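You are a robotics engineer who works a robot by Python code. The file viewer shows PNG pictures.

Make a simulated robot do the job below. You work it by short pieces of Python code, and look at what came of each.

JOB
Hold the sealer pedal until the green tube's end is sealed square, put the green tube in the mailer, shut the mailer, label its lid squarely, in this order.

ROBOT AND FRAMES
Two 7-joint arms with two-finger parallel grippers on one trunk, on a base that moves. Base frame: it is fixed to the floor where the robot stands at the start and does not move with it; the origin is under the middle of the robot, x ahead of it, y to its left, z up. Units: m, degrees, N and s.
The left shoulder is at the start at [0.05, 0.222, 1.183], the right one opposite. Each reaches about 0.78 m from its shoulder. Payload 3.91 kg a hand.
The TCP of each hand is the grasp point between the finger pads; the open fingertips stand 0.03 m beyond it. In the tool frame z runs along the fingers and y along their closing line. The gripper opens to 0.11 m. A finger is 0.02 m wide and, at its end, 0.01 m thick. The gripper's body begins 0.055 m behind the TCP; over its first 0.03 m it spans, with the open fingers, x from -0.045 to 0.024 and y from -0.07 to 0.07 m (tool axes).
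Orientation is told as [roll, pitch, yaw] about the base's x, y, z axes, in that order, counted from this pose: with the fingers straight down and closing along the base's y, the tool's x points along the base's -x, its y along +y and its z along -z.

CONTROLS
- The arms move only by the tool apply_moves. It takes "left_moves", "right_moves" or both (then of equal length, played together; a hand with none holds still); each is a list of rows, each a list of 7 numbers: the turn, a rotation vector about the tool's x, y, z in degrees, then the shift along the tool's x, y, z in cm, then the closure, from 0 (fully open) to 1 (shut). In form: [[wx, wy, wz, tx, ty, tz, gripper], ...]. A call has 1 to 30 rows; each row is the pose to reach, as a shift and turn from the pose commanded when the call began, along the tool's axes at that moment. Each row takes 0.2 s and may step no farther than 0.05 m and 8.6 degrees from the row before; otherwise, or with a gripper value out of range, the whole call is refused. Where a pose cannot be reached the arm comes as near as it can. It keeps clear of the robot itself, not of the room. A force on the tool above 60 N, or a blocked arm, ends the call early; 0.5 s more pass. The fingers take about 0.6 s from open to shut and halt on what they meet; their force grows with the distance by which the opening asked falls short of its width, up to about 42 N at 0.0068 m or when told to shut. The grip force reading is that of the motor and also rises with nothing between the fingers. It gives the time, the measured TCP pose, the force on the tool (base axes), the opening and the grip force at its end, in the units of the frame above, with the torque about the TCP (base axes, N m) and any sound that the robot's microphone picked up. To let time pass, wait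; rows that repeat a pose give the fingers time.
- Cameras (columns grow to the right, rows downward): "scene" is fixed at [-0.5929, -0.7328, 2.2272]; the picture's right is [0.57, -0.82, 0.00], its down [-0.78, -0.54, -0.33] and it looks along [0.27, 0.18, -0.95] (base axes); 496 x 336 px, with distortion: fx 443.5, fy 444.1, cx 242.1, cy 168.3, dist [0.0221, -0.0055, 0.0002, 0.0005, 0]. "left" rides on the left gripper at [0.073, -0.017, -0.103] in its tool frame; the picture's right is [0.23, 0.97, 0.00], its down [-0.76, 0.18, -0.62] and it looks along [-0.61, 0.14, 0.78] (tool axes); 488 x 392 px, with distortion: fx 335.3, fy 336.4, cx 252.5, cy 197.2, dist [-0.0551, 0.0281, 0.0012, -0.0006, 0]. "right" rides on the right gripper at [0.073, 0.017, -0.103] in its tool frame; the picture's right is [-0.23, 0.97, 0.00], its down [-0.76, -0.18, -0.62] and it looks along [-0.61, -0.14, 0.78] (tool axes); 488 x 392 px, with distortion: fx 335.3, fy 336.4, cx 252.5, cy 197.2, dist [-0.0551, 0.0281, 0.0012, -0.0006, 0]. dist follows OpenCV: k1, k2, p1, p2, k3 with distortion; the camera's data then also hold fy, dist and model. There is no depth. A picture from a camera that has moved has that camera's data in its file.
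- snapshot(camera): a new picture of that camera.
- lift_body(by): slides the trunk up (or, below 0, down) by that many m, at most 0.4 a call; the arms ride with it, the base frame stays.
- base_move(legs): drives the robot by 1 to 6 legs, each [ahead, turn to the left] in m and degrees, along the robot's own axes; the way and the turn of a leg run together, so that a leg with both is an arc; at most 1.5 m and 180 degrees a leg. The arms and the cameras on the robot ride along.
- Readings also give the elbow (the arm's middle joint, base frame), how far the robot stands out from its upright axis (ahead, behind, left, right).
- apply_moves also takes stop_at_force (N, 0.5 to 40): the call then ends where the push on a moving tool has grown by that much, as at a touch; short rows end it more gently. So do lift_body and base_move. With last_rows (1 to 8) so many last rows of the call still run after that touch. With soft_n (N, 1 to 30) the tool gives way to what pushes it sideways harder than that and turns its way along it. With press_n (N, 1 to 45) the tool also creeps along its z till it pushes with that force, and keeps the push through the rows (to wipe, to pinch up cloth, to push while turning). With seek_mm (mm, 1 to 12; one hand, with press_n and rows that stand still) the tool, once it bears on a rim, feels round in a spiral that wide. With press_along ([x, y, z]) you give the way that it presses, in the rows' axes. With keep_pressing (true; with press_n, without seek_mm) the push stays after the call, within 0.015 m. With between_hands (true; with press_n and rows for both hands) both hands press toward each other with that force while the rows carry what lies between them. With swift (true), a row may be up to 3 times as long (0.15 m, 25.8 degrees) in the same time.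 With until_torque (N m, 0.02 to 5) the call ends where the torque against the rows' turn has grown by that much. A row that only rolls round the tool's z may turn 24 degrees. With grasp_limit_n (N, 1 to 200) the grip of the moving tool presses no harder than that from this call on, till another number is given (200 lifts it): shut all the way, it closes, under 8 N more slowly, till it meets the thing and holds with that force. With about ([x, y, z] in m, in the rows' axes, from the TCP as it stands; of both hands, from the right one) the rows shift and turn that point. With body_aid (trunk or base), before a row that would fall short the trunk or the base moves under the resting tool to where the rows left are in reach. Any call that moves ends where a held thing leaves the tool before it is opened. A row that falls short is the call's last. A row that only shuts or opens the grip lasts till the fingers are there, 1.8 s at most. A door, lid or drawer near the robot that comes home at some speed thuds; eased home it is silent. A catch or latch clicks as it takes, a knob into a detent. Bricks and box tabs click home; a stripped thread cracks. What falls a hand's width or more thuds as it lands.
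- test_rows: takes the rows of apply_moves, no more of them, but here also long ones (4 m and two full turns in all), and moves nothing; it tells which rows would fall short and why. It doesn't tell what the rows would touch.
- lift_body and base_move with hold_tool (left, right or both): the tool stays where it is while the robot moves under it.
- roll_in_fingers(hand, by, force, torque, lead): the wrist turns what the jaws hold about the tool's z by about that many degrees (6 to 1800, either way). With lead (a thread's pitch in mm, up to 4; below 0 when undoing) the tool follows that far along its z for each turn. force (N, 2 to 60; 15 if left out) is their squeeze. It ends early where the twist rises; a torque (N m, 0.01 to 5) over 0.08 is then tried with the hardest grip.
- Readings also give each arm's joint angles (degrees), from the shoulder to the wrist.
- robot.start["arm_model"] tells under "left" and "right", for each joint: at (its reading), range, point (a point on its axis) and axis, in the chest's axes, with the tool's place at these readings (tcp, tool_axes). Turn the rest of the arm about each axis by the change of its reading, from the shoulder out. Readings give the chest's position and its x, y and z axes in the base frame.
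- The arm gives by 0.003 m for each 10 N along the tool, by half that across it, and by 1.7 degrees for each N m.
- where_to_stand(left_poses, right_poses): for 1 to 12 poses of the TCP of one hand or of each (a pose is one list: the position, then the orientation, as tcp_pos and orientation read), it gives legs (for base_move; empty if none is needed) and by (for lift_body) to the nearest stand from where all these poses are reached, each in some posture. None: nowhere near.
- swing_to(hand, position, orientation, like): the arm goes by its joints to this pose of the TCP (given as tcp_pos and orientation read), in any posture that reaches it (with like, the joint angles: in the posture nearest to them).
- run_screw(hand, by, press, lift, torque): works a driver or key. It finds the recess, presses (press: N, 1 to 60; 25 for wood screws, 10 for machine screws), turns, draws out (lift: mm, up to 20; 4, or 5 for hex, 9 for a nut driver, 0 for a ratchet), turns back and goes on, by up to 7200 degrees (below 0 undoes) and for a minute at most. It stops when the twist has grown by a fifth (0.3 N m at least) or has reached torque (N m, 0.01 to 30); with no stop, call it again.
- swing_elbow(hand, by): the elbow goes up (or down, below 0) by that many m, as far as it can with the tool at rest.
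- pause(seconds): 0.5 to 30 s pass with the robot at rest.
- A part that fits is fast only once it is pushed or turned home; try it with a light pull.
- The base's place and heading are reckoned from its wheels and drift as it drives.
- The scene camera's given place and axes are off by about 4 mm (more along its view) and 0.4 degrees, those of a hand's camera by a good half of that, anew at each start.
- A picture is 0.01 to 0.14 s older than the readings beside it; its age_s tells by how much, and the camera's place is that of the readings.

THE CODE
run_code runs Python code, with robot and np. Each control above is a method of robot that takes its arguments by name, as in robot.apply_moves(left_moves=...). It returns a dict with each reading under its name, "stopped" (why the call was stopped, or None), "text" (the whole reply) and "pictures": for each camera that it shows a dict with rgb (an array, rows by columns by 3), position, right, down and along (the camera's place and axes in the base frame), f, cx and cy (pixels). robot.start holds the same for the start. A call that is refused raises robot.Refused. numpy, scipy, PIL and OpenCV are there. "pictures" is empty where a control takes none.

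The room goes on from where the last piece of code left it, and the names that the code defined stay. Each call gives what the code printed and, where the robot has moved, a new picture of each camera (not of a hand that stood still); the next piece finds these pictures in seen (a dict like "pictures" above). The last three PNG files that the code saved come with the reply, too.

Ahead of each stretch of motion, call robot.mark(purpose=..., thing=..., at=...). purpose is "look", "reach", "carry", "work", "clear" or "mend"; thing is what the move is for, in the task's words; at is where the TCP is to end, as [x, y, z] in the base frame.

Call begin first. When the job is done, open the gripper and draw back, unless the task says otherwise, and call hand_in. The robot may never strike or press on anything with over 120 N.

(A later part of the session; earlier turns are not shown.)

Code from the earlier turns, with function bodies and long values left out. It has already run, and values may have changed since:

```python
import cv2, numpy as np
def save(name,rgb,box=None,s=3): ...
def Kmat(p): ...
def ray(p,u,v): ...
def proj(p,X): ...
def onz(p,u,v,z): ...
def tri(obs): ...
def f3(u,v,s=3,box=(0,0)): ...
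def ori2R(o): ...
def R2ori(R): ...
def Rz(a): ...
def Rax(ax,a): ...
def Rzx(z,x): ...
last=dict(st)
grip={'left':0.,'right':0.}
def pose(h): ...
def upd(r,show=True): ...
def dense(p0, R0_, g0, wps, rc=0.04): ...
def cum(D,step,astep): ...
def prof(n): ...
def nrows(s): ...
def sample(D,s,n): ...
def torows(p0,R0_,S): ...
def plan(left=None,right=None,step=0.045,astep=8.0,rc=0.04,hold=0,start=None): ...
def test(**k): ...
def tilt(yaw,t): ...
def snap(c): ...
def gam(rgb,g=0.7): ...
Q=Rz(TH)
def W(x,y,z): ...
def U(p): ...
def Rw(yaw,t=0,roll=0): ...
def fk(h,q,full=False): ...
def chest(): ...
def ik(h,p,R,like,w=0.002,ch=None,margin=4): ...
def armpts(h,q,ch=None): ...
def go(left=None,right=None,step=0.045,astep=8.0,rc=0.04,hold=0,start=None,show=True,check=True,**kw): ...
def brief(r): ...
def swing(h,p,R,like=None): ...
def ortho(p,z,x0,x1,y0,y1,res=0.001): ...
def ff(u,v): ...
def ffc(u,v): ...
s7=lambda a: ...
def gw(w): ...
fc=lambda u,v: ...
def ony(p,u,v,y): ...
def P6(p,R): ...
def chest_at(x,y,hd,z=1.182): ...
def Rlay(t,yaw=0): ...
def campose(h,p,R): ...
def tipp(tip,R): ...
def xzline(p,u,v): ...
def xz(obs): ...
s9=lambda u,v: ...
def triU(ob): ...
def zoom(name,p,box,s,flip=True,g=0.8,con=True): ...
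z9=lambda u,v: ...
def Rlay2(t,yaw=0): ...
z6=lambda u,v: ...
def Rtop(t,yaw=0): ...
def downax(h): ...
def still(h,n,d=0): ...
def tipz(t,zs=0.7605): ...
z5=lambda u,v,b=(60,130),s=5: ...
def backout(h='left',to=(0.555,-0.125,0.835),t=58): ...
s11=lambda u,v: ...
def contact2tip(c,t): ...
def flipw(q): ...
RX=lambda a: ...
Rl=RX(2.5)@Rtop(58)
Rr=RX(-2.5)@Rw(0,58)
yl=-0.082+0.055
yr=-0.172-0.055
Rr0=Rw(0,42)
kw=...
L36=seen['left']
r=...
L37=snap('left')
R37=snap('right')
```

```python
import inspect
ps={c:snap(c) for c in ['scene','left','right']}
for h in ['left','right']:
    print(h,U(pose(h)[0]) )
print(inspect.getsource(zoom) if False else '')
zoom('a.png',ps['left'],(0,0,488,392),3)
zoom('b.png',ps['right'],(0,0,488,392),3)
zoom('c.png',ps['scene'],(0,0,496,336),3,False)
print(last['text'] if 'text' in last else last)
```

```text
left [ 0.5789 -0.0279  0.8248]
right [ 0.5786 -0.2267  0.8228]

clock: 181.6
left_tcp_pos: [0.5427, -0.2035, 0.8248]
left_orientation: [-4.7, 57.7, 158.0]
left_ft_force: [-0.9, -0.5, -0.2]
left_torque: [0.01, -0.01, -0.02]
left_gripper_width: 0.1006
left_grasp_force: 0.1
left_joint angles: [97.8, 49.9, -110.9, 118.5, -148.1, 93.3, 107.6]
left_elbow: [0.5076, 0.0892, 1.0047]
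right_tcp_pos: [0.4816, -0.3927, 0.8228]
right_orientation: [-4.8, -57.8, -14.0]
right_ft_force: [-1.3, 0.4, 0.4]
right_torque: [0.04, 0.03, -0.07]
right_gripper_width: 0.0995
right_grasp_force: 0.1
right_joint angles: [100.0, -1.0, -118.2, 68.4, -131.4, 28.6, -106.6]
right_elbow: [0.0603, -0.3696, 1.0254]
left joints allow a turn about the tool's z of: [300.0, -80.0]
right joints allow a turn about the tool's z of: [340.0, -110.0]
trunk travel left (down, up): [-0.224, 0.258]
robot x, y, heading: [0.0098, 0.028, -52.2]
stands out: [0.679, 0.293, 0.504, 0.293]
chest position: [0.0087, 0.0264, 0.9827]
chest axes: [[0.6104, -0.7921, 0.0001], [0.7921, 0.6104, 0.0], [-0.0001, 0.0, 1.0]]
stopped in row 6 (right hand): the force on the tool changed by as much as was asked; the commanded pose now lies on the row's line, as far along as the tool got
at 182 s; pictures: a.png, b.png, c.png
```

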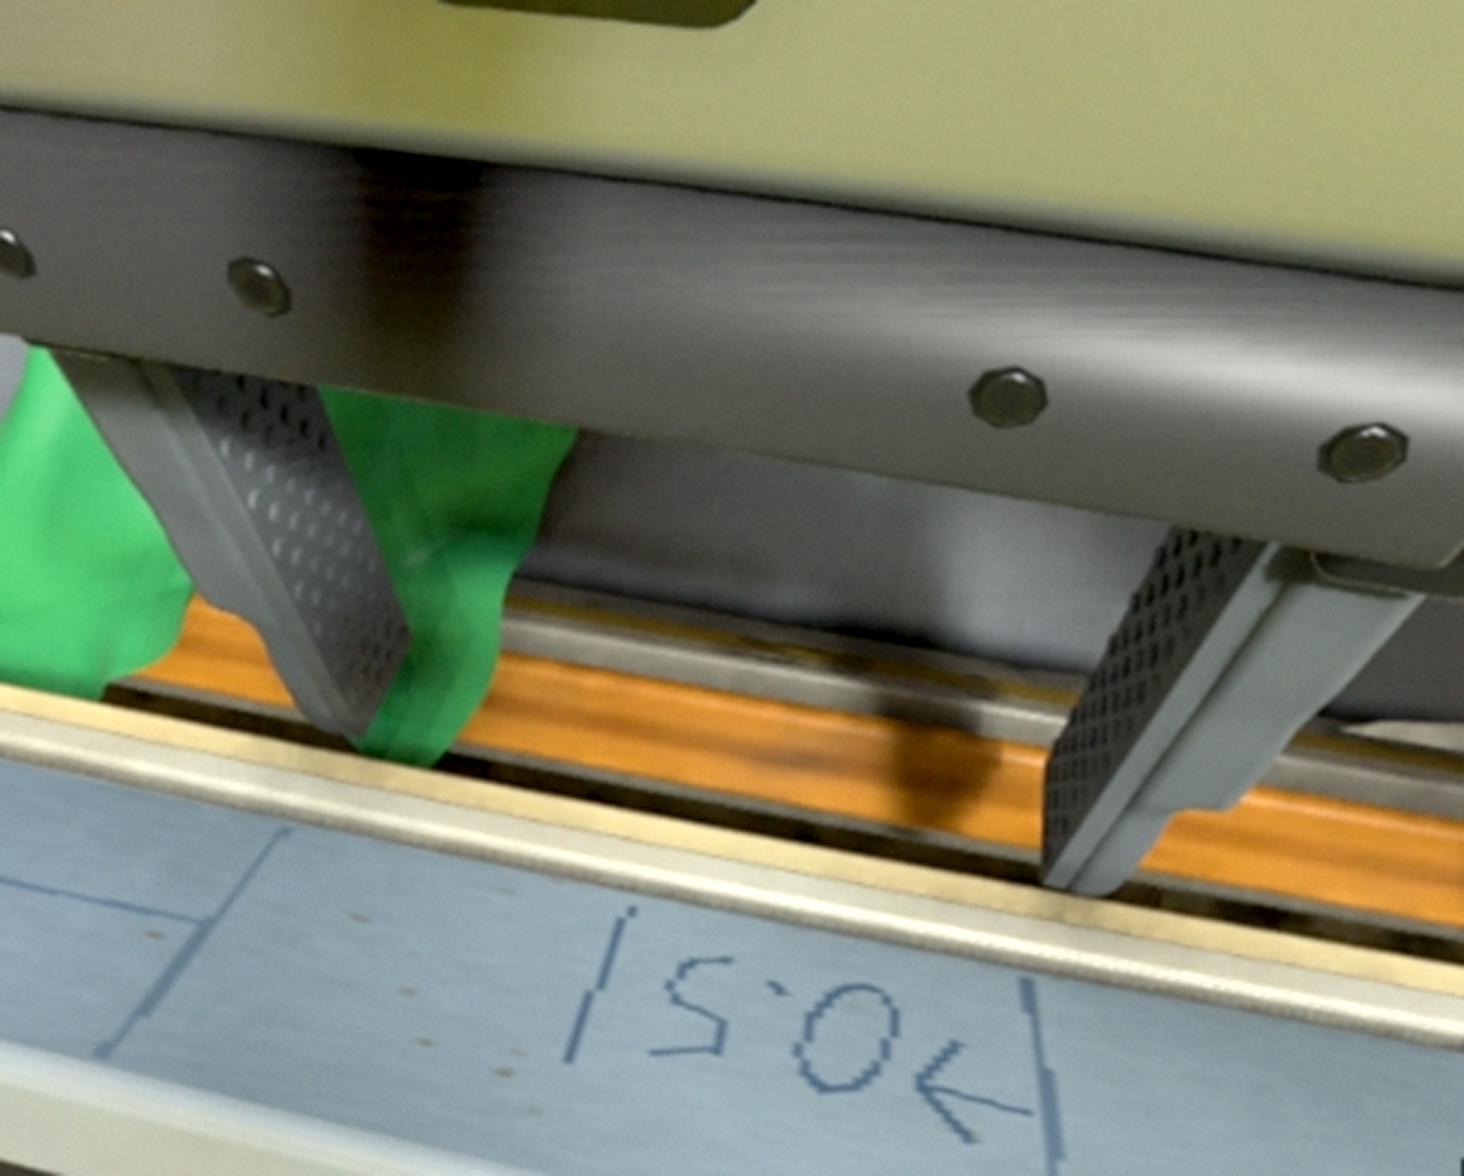

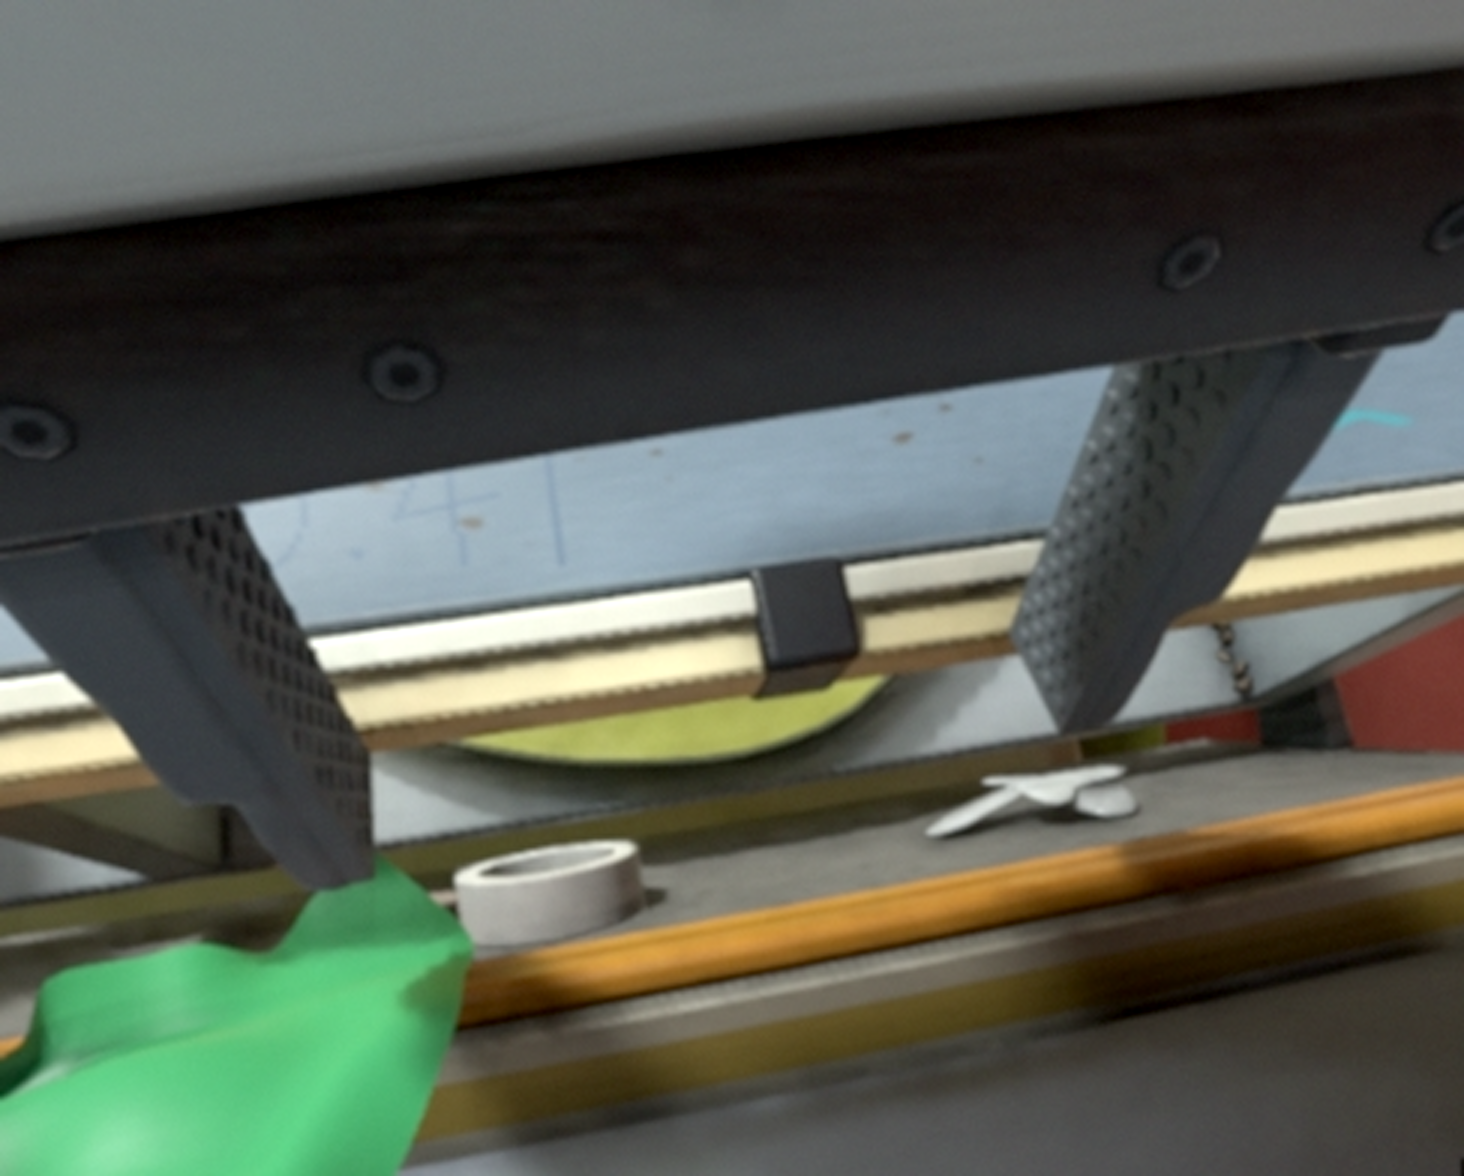

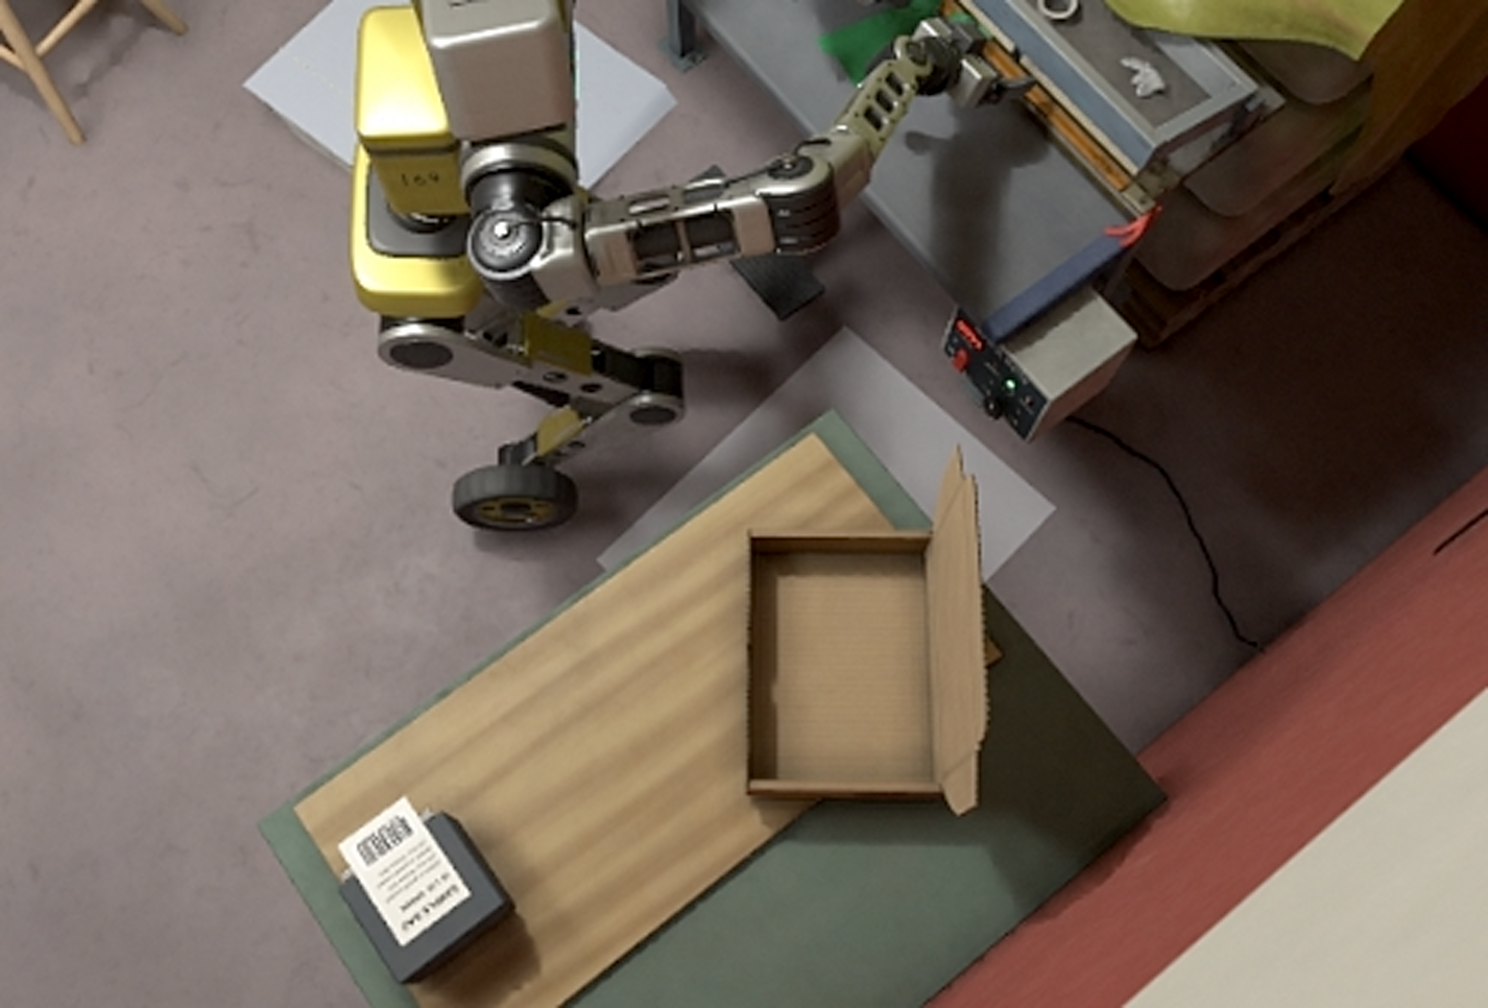

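```python
Rl=RX(1.6)@Rtop(58); Rr=RX(-1.6)@Rw(0,58)
g=grip['left'];print(grip)
def both(x,z,yl_=yl,yr_=yr):
    return (tipp(np.array([x,yl_,z]),Rl),Rl,grip['left']),(tipp(np.array([x,yr_,z]),Rr),Rr,grip['right'])
a=both(0.605,0.8025); b=both(0.6235,0.7925)
robot.mark(purpose='reach',thing="green tube's end",at=list(map(float,b[1][0])))
r=go(left=[a[0],b[0]],right=[a[1],b[1]],step=0.006,stop_at_force=4)
for h in ['left','right']:
    p,R=pose(h); print(h,U(p),U(p+0.03*R[:,2]))
ps={c:snap(c) for c in ['left','right']}
zoom('a.png',ps['left'],(0,0,488,392),3,False)
zoom('b.png',ps['right'],(0,0,488,392),3)
```

```text
{'left': 0.09338168631006338, 'right': 0.09338168631006338}
t 182.6 stopped: stopped in row 3 (right hand): the force on the tool changed by as much as was asked; the commanded pose now lies on the row's line, as far along as the tool got
left U [ 0.5782 -0.0275  0.8207] ori [ -4.2  58.2 176.3] F [-0.2  0.  -0.6] w 0.1006 g 0.2 q [97.1, 50.0, -111.1, 118.7, -149.3, 93.3, 108.3]
right U [ 0.5775 -0.2279  0.8221] ori [ -4.1 -58.2   3.2] F [ 0.5 -0.6 -0.3] w 0.0995 g 0.1 q [99.5, -0.7, -117.9, 68.5, -132.6, 28.4, -105.8]
   stopped in row 3 (right hand): the force on the tool changed by as much as was asked; the commanded pose now lies on the row's line, as far along as the tool got
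left [ 0.5782 -0.0275  0.8207] [ 0.6037 -0.0269  0.8049]
right [ 0.5775 -0.2279  0.8221] [ 0.603  -0.2286  0.8063]
at 183 s; pictures: scene, left, a.png, b.png
```

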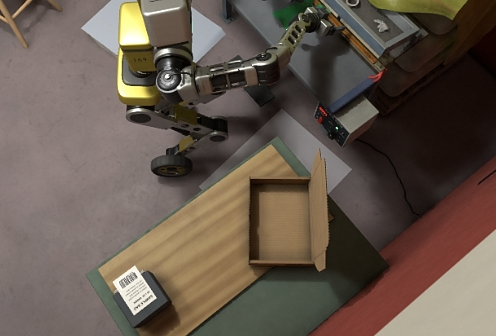

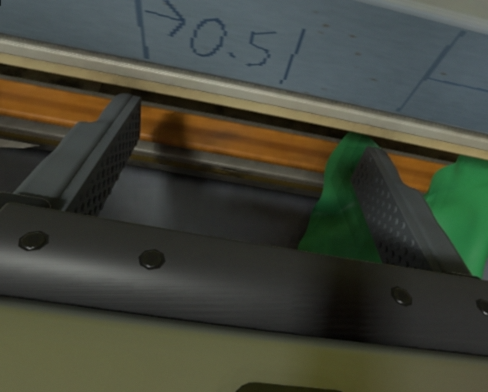

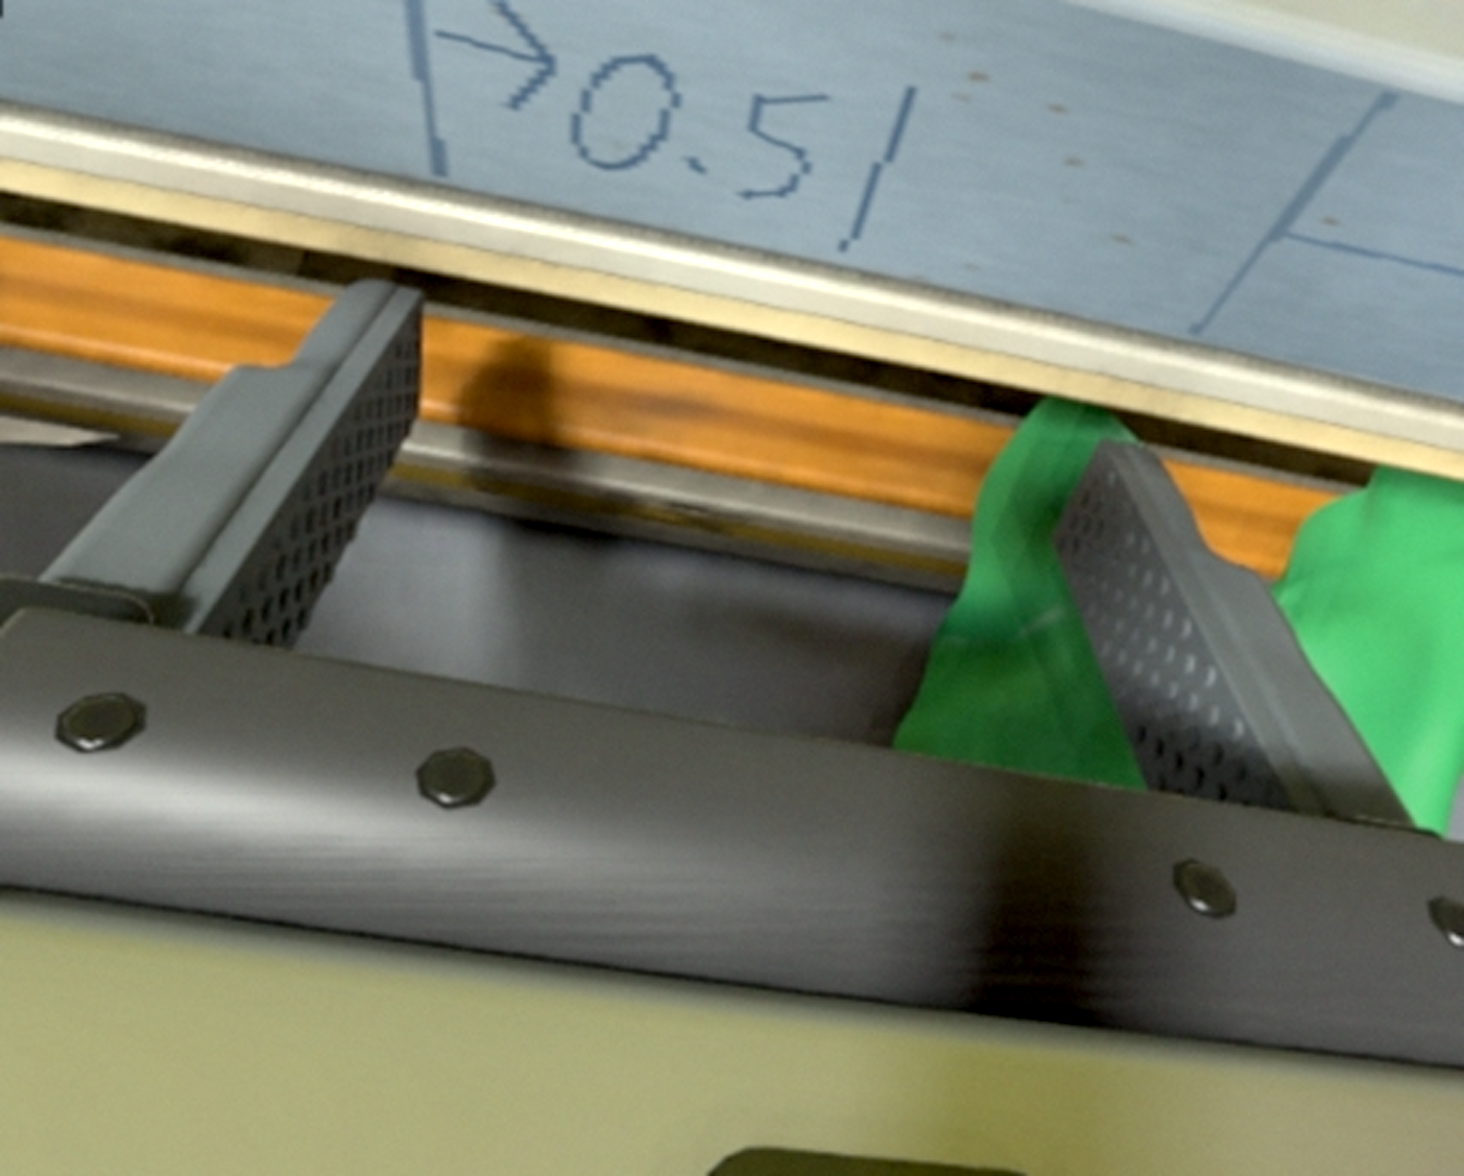

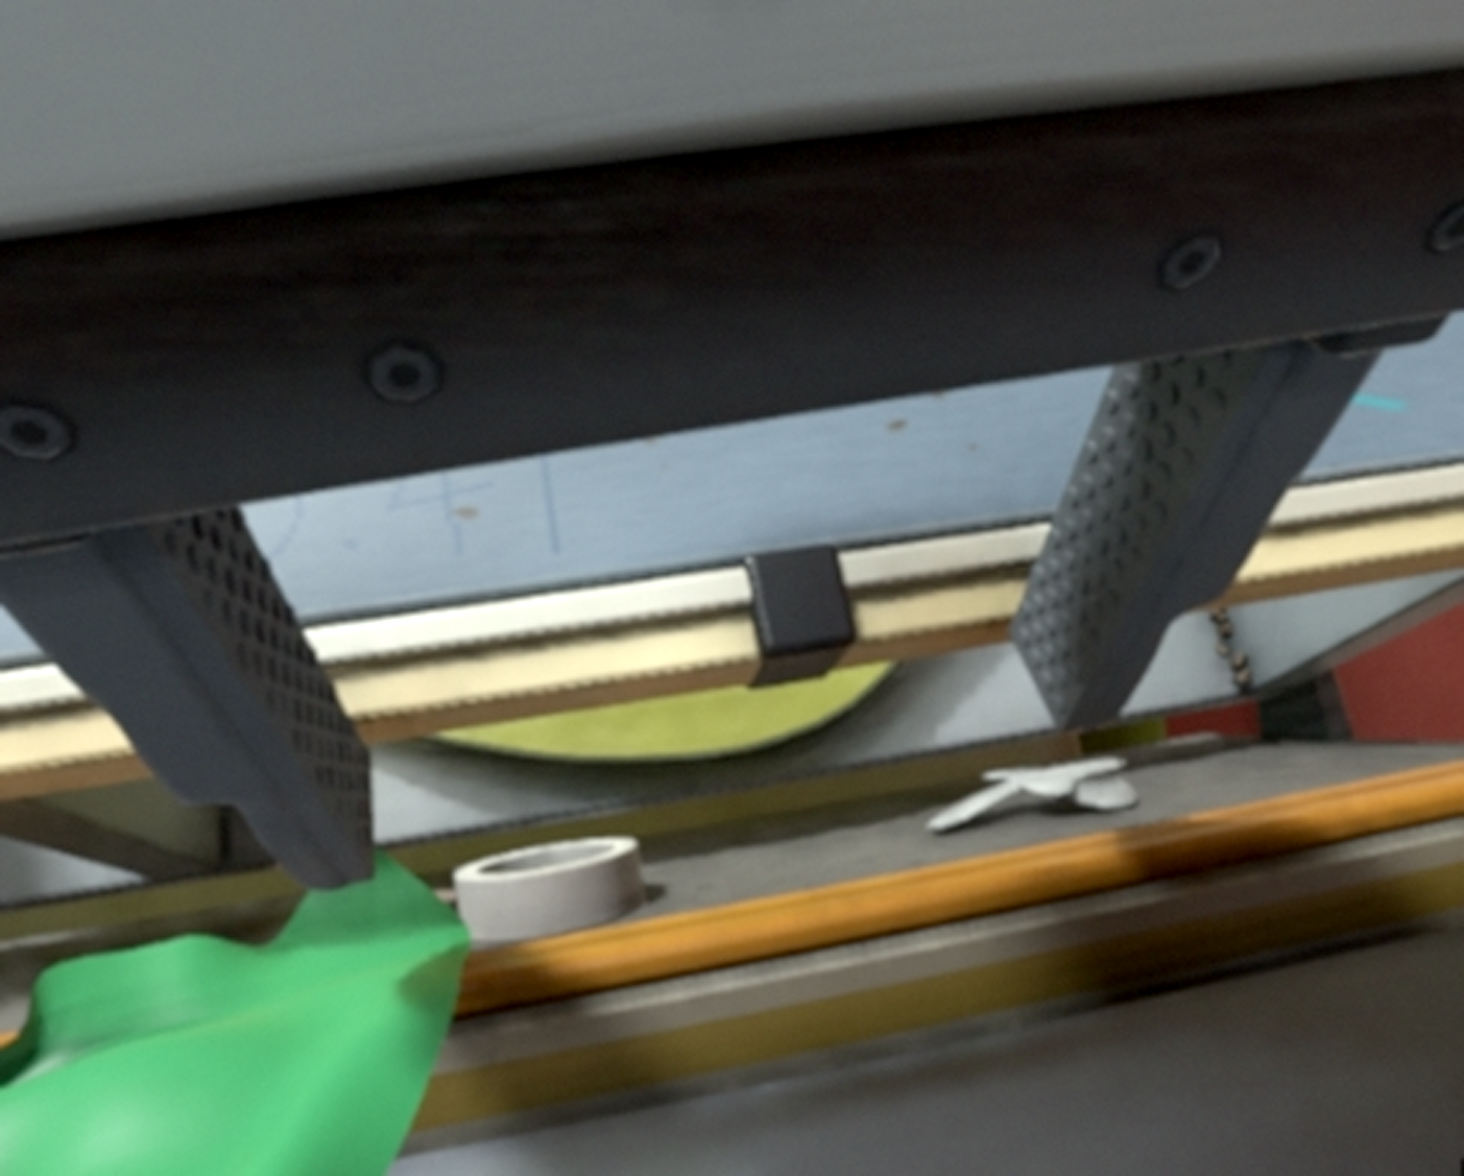

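```python
p=ps['right']; print('cam',U(np.array(p['position'])))
def atx(p,u,v,x):
    o=U(np.array(p['position'])); d=U(ray(p,u,v)) if np.shape(ray(p,u,v))==(3,) else U(ray(p,u,v)[1])
    return o+d*(x-o[0])/d[0]
for nm,(u,v),x in [('outer top corner',(1013,637),0.6083),('outer bottom corner',(1062,730),0.598),('inner top corner',(369,765),0.6083),('inner bottom',(372,876),0.598),
   ('cream bottom',(950,632),0.6076),('brown bottom',(950,656),0.611),('brown bottom',(950,656),0.629),('cream top',(950,575),0.6076),('strip top',(950,857),0.629),('strip front',(950,880),0.609),('strip bottom',(950,915),0.607),('ear peak',(378,852),0.65),('ear side',(467,940),0.625)]:
    print(nm,atx(p,*ff(u,v),x).round(4))
print(r['text'])
zoom('a.png',p,(80,130,240,260),8)
zoom('c.png',snap('scene'),(260,0,400,90),10,False)
```

```text
cam [ 0.4527 -0.2101  0.8124]
outer top corner [ 0.6083 -0.2814  0.8132]
outer bottom corner [ 0.598  -0.2817  0.7981]
inner top corner [ 0.6083 -0.1785  0.8094]
inner bottom [ 0.598  -0.1791  0.7946]
cream bottom [ 0.6076 -0.2707  0.8156]
brown bottom [ 0.611  -0.2713  0.8118]
brown bottom [ 0.629  -0.2782  0.8117]
cream top [ 0.6076 -0.2724  0.8246]
strip top [ 0.629  -0.2716  0.7765]
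strip front [ 0.609  -0.2639  0.777 ]
strip bottom [ 0.607  -0.2623  0.7723]
ear peak [ 0.65   -0.1697  0.7924]
ear side [ 0.625  -0.187   0.7786]
clock: 182.6
left_tcp_pos: [0.5421, -0.2029, 0.8207]
left_orientation: [-4.2, 58.2, 158.5]
left_ft_force: [-0.2, 0.1, -0.6]
left_torque: [0.04, 0.03, 0.01]
left_gripper_width: 0.1006
left_grasp_force: 0.2
left_joint angles: [97.1, 50.0, -111.1, 118.7, -149.3, 93.3, 108.3]
left_elbow: [0.5121, 0.0933, 1.001]
right_tcp_pos: [0.4802, -0.3935, 0.8221]
right_orientation: [-4.1, -58.2, -14.6]
right_ft_force: [0.3, -0.7, -0.3]
right_torque: [-0.01, 0.02, -0.02]
right_gripper_width: 0.0995
right_grasp_force: 0.1
right_joint angles: [99.5, -0.7, -117.9, 68.5, -132.6, 28.4, -105.8]
right_elbow: [0.06, -0.3681, 1.0233]
left joints allow a turn about the tool's z of: [300.0, -80.0]
right joints allow a turn about the tool's z of: [340.0, -110.0]
trunk travel left (down, up): [-0.224, 0.258]
robot x, y, heading: [0.0097, 0.028, -52.2]
stands out: [0.679, 0.293, 0.505, 0.293]
chest position: [0.0088, 0.0263, 0.9827]
chest axes: [[0.6103, -0.7921, -0.0001], [0.7921, 0.6103, -0.0001], [0.0002, 0.0, 1.0]]
stopped in row 3 (right hand): the force on the tool changed by as much as was asked; the commanded pose now lies on the row's line, as far along as the tool got
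at 183 s; pictures: a.png, c.png
```

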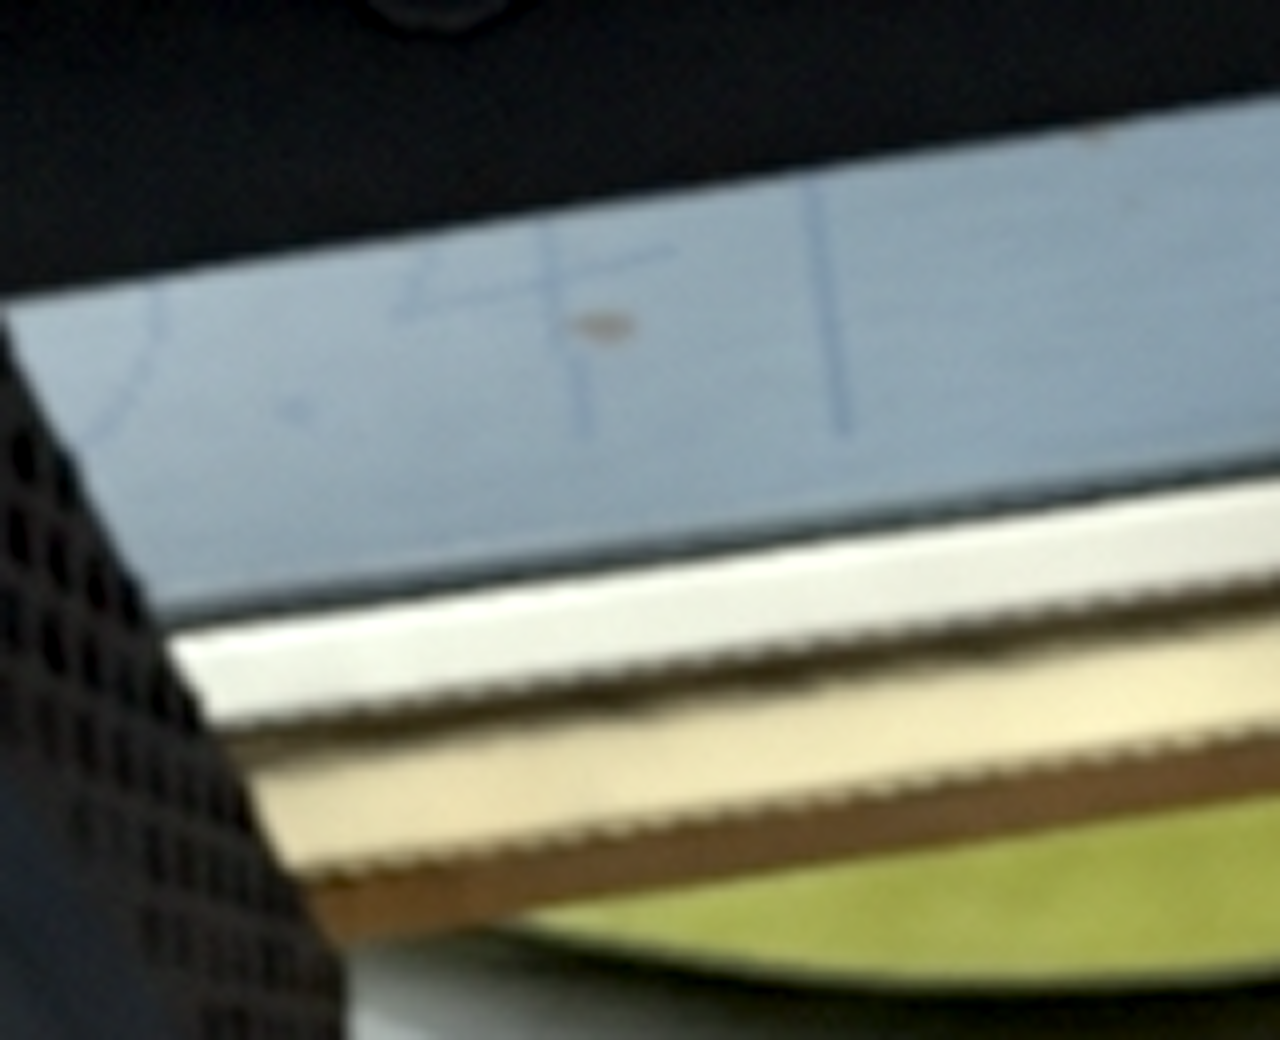

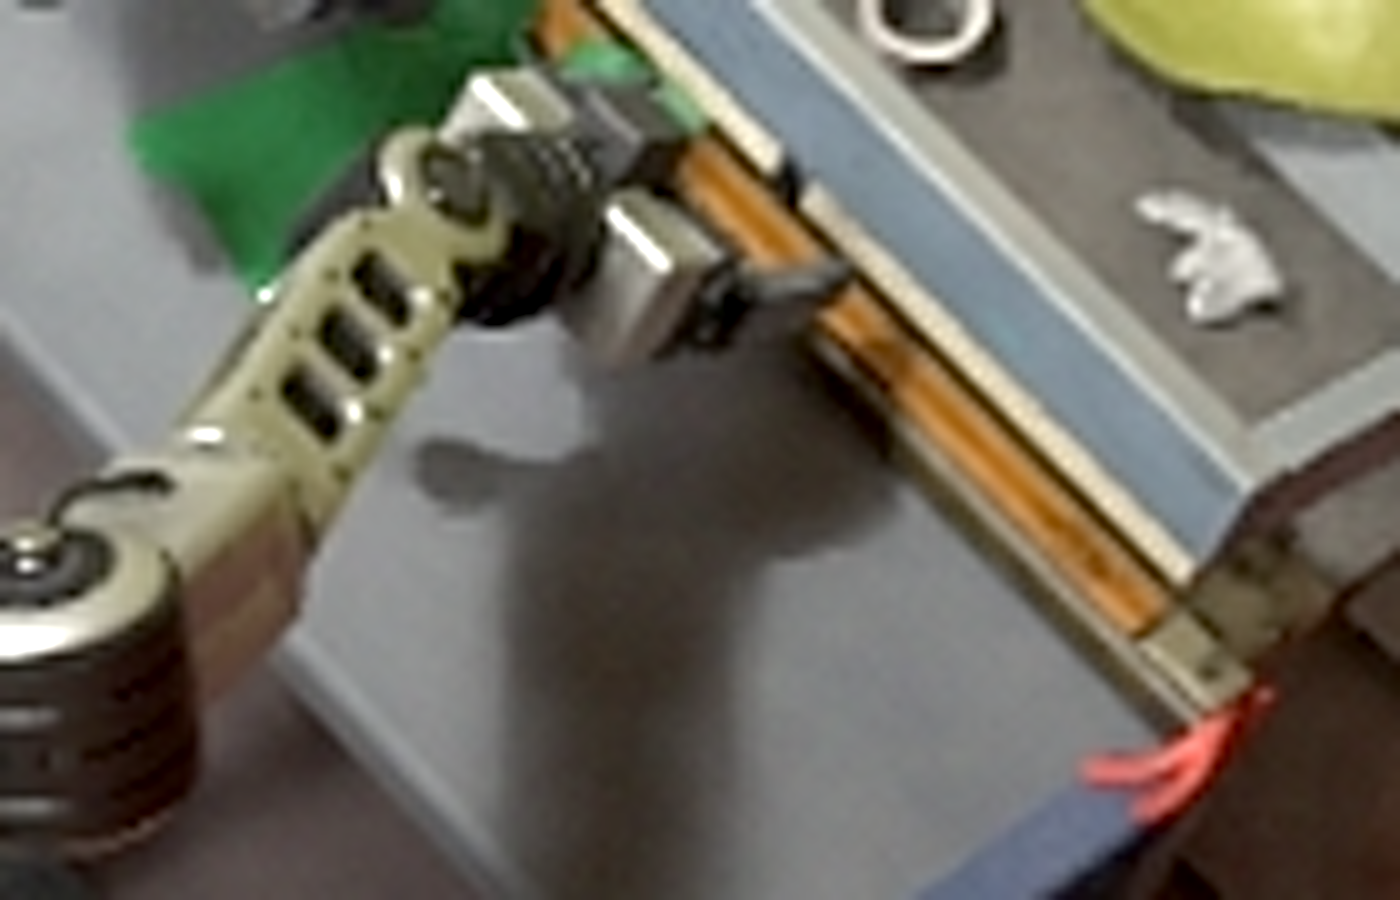

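```python
a=both(0.600,0.8045); a2=both(0.6005,0.7995); b=both(0.618,0.7925)
robot.mark(purpose='reach',thing="green tube's end",at=list(map(float,b[1][0])))
r=go(left=[a[0],a2[0],b[0]],right=[a[1],a2[1],b[1]],step=0.005,rc=0.001,stop_at_force=4)
for h in ['left','right']:
    p,R=pose(h); print(h,U(p),U(p+0.03*R[:,2]))
ps={c:snap(c) for c in ['left','right']}
zoom('a.png',ps['left'],(0,0,488,392),3,False)
zoom('b.png',ps['right'],(0,0,488,392),3)
```

```text
t 184.4 stopped: None
left U [ 0.5933 -0.0283  0.8074] ori [ -2.7  58.  178.1] F [-0.3  0.2 -0.2] w 0.1006 g 0.0 q [95.2, 49.9, -111.2, 115.3, -150.7, 90.2, 108.6]
right U [ 0.5943 -0.2244  0.8061] ori [ -2.5 -58.2   2.6] F [ 0.1 -0.1 -0.3] w 0.0995 g 0.0 q [96.7, -4.2, -119.1, 61.2, -129.4, 24.7, -109.1]
left [ 0.5933 -0.0283  0.8074] [ 0.6188 -0.0277  0.7915]
right [ 0.5943 -0.2244  0.8061] [ 0.6198 -0.2245  0.7903]
at 184 s; pictures: scene, right, left, a.png, b.png
```

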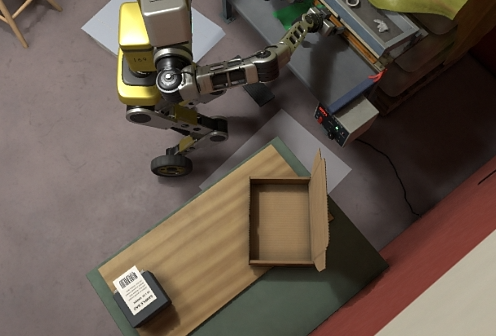

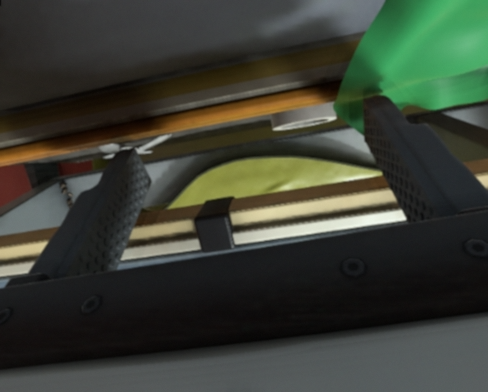

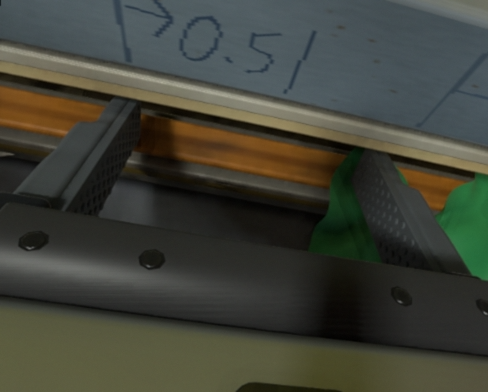

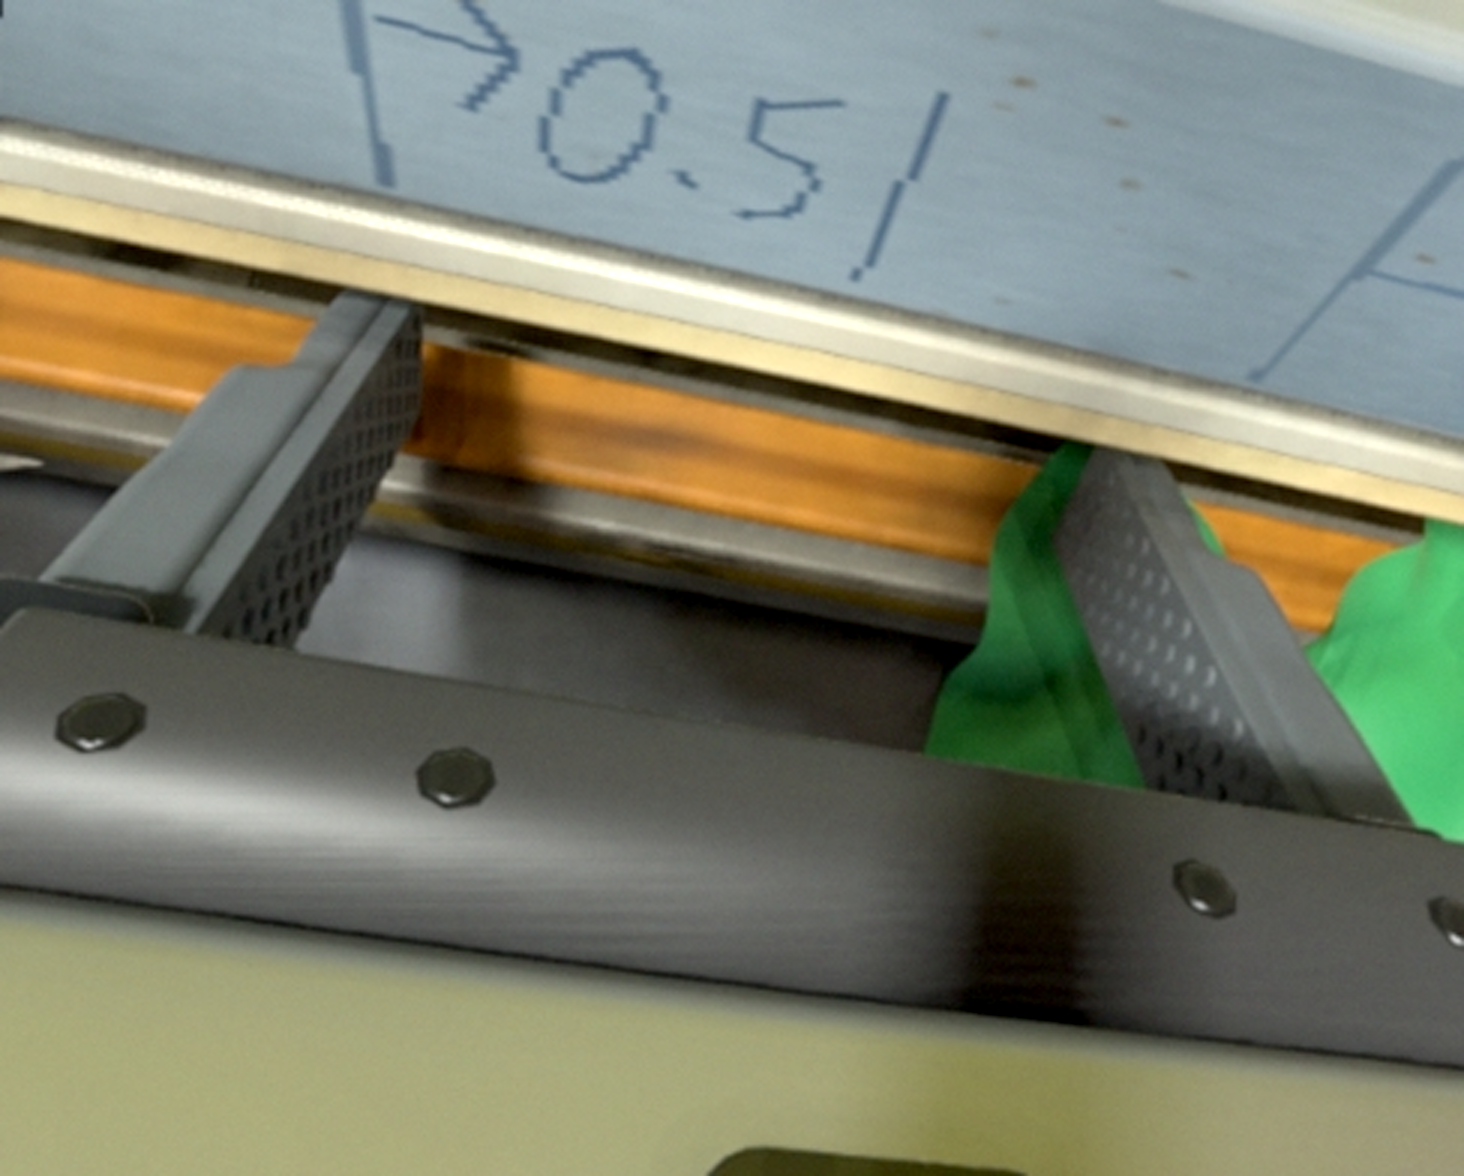

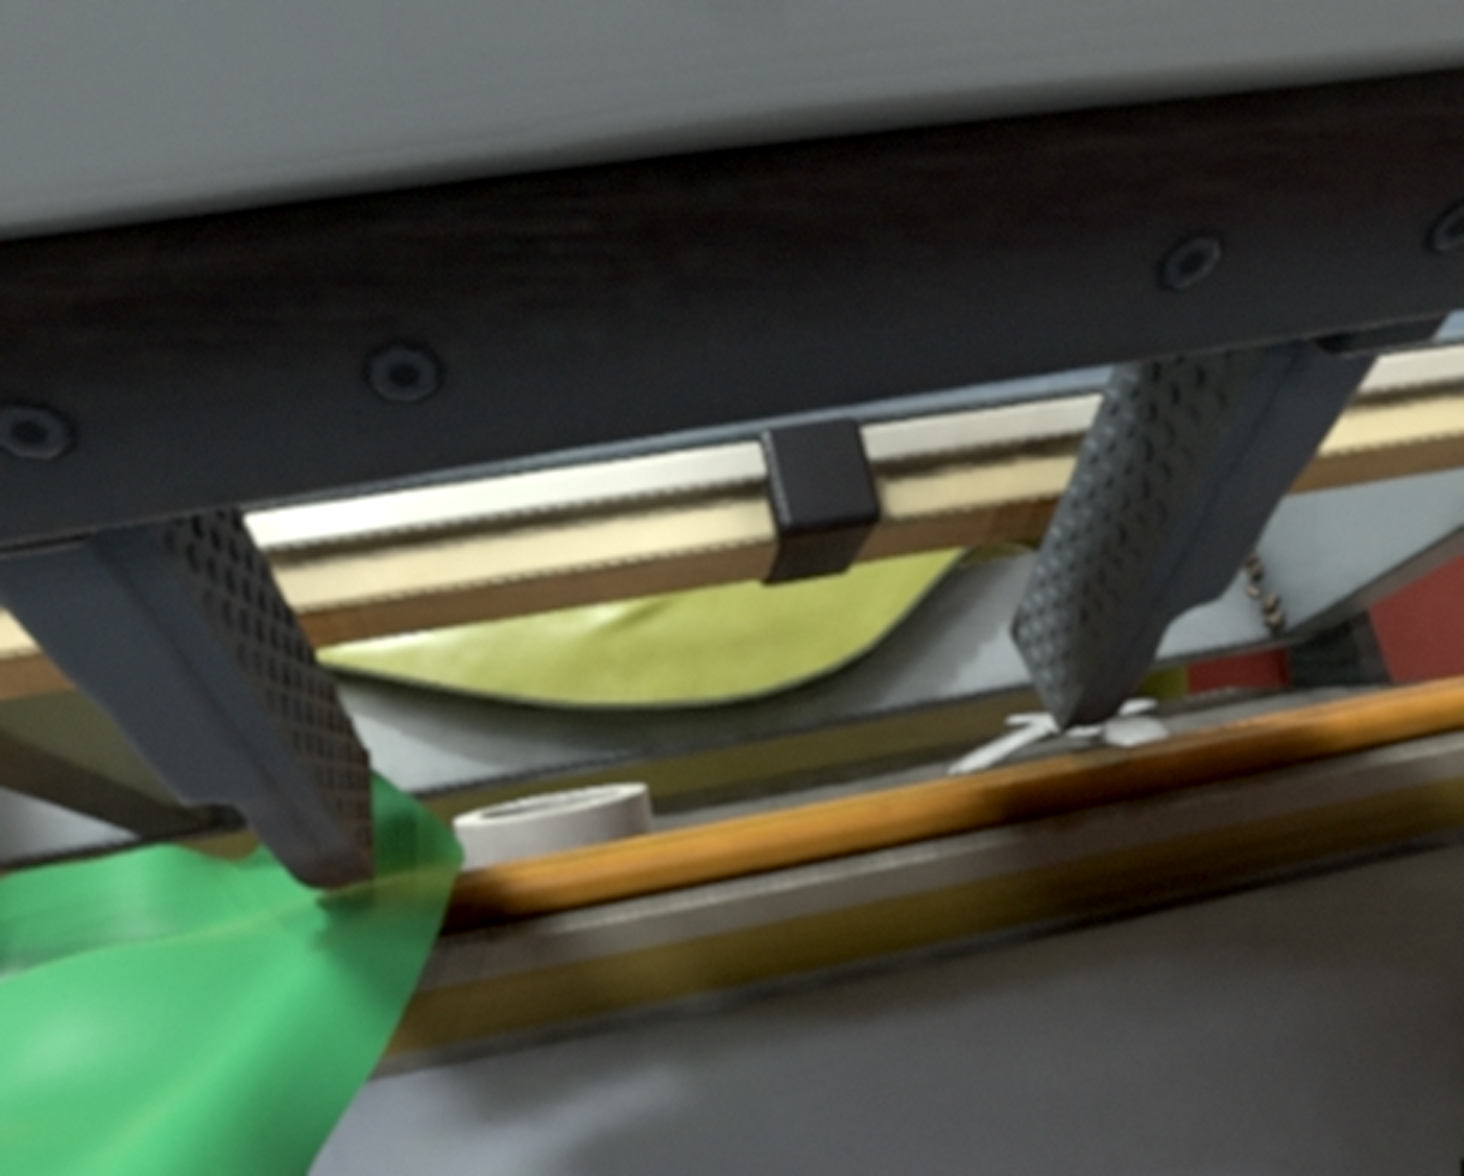

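```python
robot.mark(purpose='work',thing="green tube's end",at=list(map(float,pose('right')[0])))
r=robot.apply_moves(right_moves=still('right',3),press_n=11,press_along=downax('right'),keep_pressing=True); upd(r)
print(r['right_ft_force'],r['right_torque'])
p,R=pose('left')
def rowsW(h,ds,g=None):
    p,R=pose(h); g=grip[h] if g is None else g
    return [[0,0,0,*map(float,100*R.T@W(*d)),g] for d in ds]
ds=[(0,0,0)]*3+[(0,0.005*k,0) for k in range(1,6)]
robot.mark(purpose='work',thing="green tube's end",at=list(map(float,p+W(0,0.025,0))))
r=robot.apply_moves(left_moves=rowsW('left',ds),press_n=7,press_along=downax('left')); upd(r)
for h in ['left','right']:
    p,R=pose(h); print(h,U(p+0.03*R[:,2]),U(np.array(r[h+'_ft_force'])),U(np.array(r[h+'_torque'])))
ps={c:snap(c) for c in ['left','right']}
zoom('a.png',ps['left'],(0,0,488,392),3,False)
zoom('b.png',ps['right'],(0,0,488,392),3)
```

```text
clock: 185.2
left_tcp_pos: [0.5554, -0.2081, 0.8084]
left_orientation: [-2.5, 58.1, 160.3]
left_ft_force: [-0.1, -0.5, 0.0]
left_mean force: [0.08, 0.51, 0.07]
left_torque: [0.01, -0.01, 0.03]
left_gripper_width: 0.1006
left_grasp_force: 0.1
left_joint angles: [95.2, 49.9, -111.2, 115.3, -150.7, 90.2, 108.6]
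left_elbow: [0.511, 0.0897, 0.9951]
right_tcp_pos: [0.4963, -0.3959, 0.8028]
right_orientation: [-1.6, -58.8, -16.3]
right_ft_force: [-1.7, -0.8, 10.0]
right_mean force: [-0.97, 0.4, 6.05]
right_still pressing with: 11
right_torque: [0.39, -0.28, 0.09]
right_gripper_width: 0.0995
right_grasp_force: 0.0
right_joint angles: [95.8, -3.8, -118.5, 61.0, -131.5, 24.2, -107.8]
right_elbow: [0.0745, -0.3623, 0.9991]
right joints allow a turn about the tool's z of: [340.0, -100.0]
trunk travel left (down, up): [-0.224, 0.258]
robot x, y, heading: [0.0097, 0.0281, -52.2]
stands out: [0.691, 0.293, 0.505, 0.293]
chest position: [0.0089, 0.0258, 0.9823]
chest axes: [[0.6103, -0.7922, 0.0011], [0.7922, 0.6103, 0.0004], [-0.0009, 0.0006, 1.0]]
[-1.7, -0.8, 10.0] [0.39, -0.28, 0.09]
clock: 187.3
left_tcp_pos: [0.5621, -0.1866, 0.8032]
left_orientation: [-0.6, 58.7, 161.7]
left_ft_force: [-1.2, -3.9, 6.2]
left_torque: [-0.41, -0.01, -0.05]
left_gripper_width: 0.1011
left_grasp_force: 2.3
left_joint angles: [94.4, 54.7, -112.0, 118.7, -154.2, 88.7, 109.2]
left_elbow: [0.5102, 0.115, 0.9926]
right_tcp_pos: [0.4966, -0.3957, 0.8023]
right_orientation: [-0.6, -59.0, -16.9]
right_ft_force: [-0.3, -0.1, 10.7]
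right_still pressing with: 11
right_torque: [0.44, -0.42, 0.02]
right_gripper_width: 0.0996
right_grasp_force: 0.5
right_joint angles: [95.4, -3.8, -118.3, 60.9, -132.0, 23.9, -107.4]
right_elbow: [0.0734, -0.3596, 1.0009]
left joints allow a turn about the tool's z of: [300.0, -80.0]
trunk travel left (down, up): [-0.224, 0.258]
robot x, y, heading: [0.0097, 0.028, -52.2]
stands out: [0.691, 0.293, 0.521, 0.293]
chest position: [0.0085, 0.0258, 0.9821]
chest axes: [[0.6103, -0.7922, 0.0015], [0.7922, 0.6103, 0.0008], [-0.0016, 0.0007, 1.0]]
left [ 0.6179 -0.0057  0.7876] [ 0.0497 -4.0801  6.2   ] [-0.3873 -0.1349 -0.05  ]
right [ 0.6195 -0.2249  0.7868] [-0.2551 -0.1869 10.7   ] [ 0.5473 -0.2654  0.02  ]
at 187 s; pictures: scene, left, a.png, b.png
```

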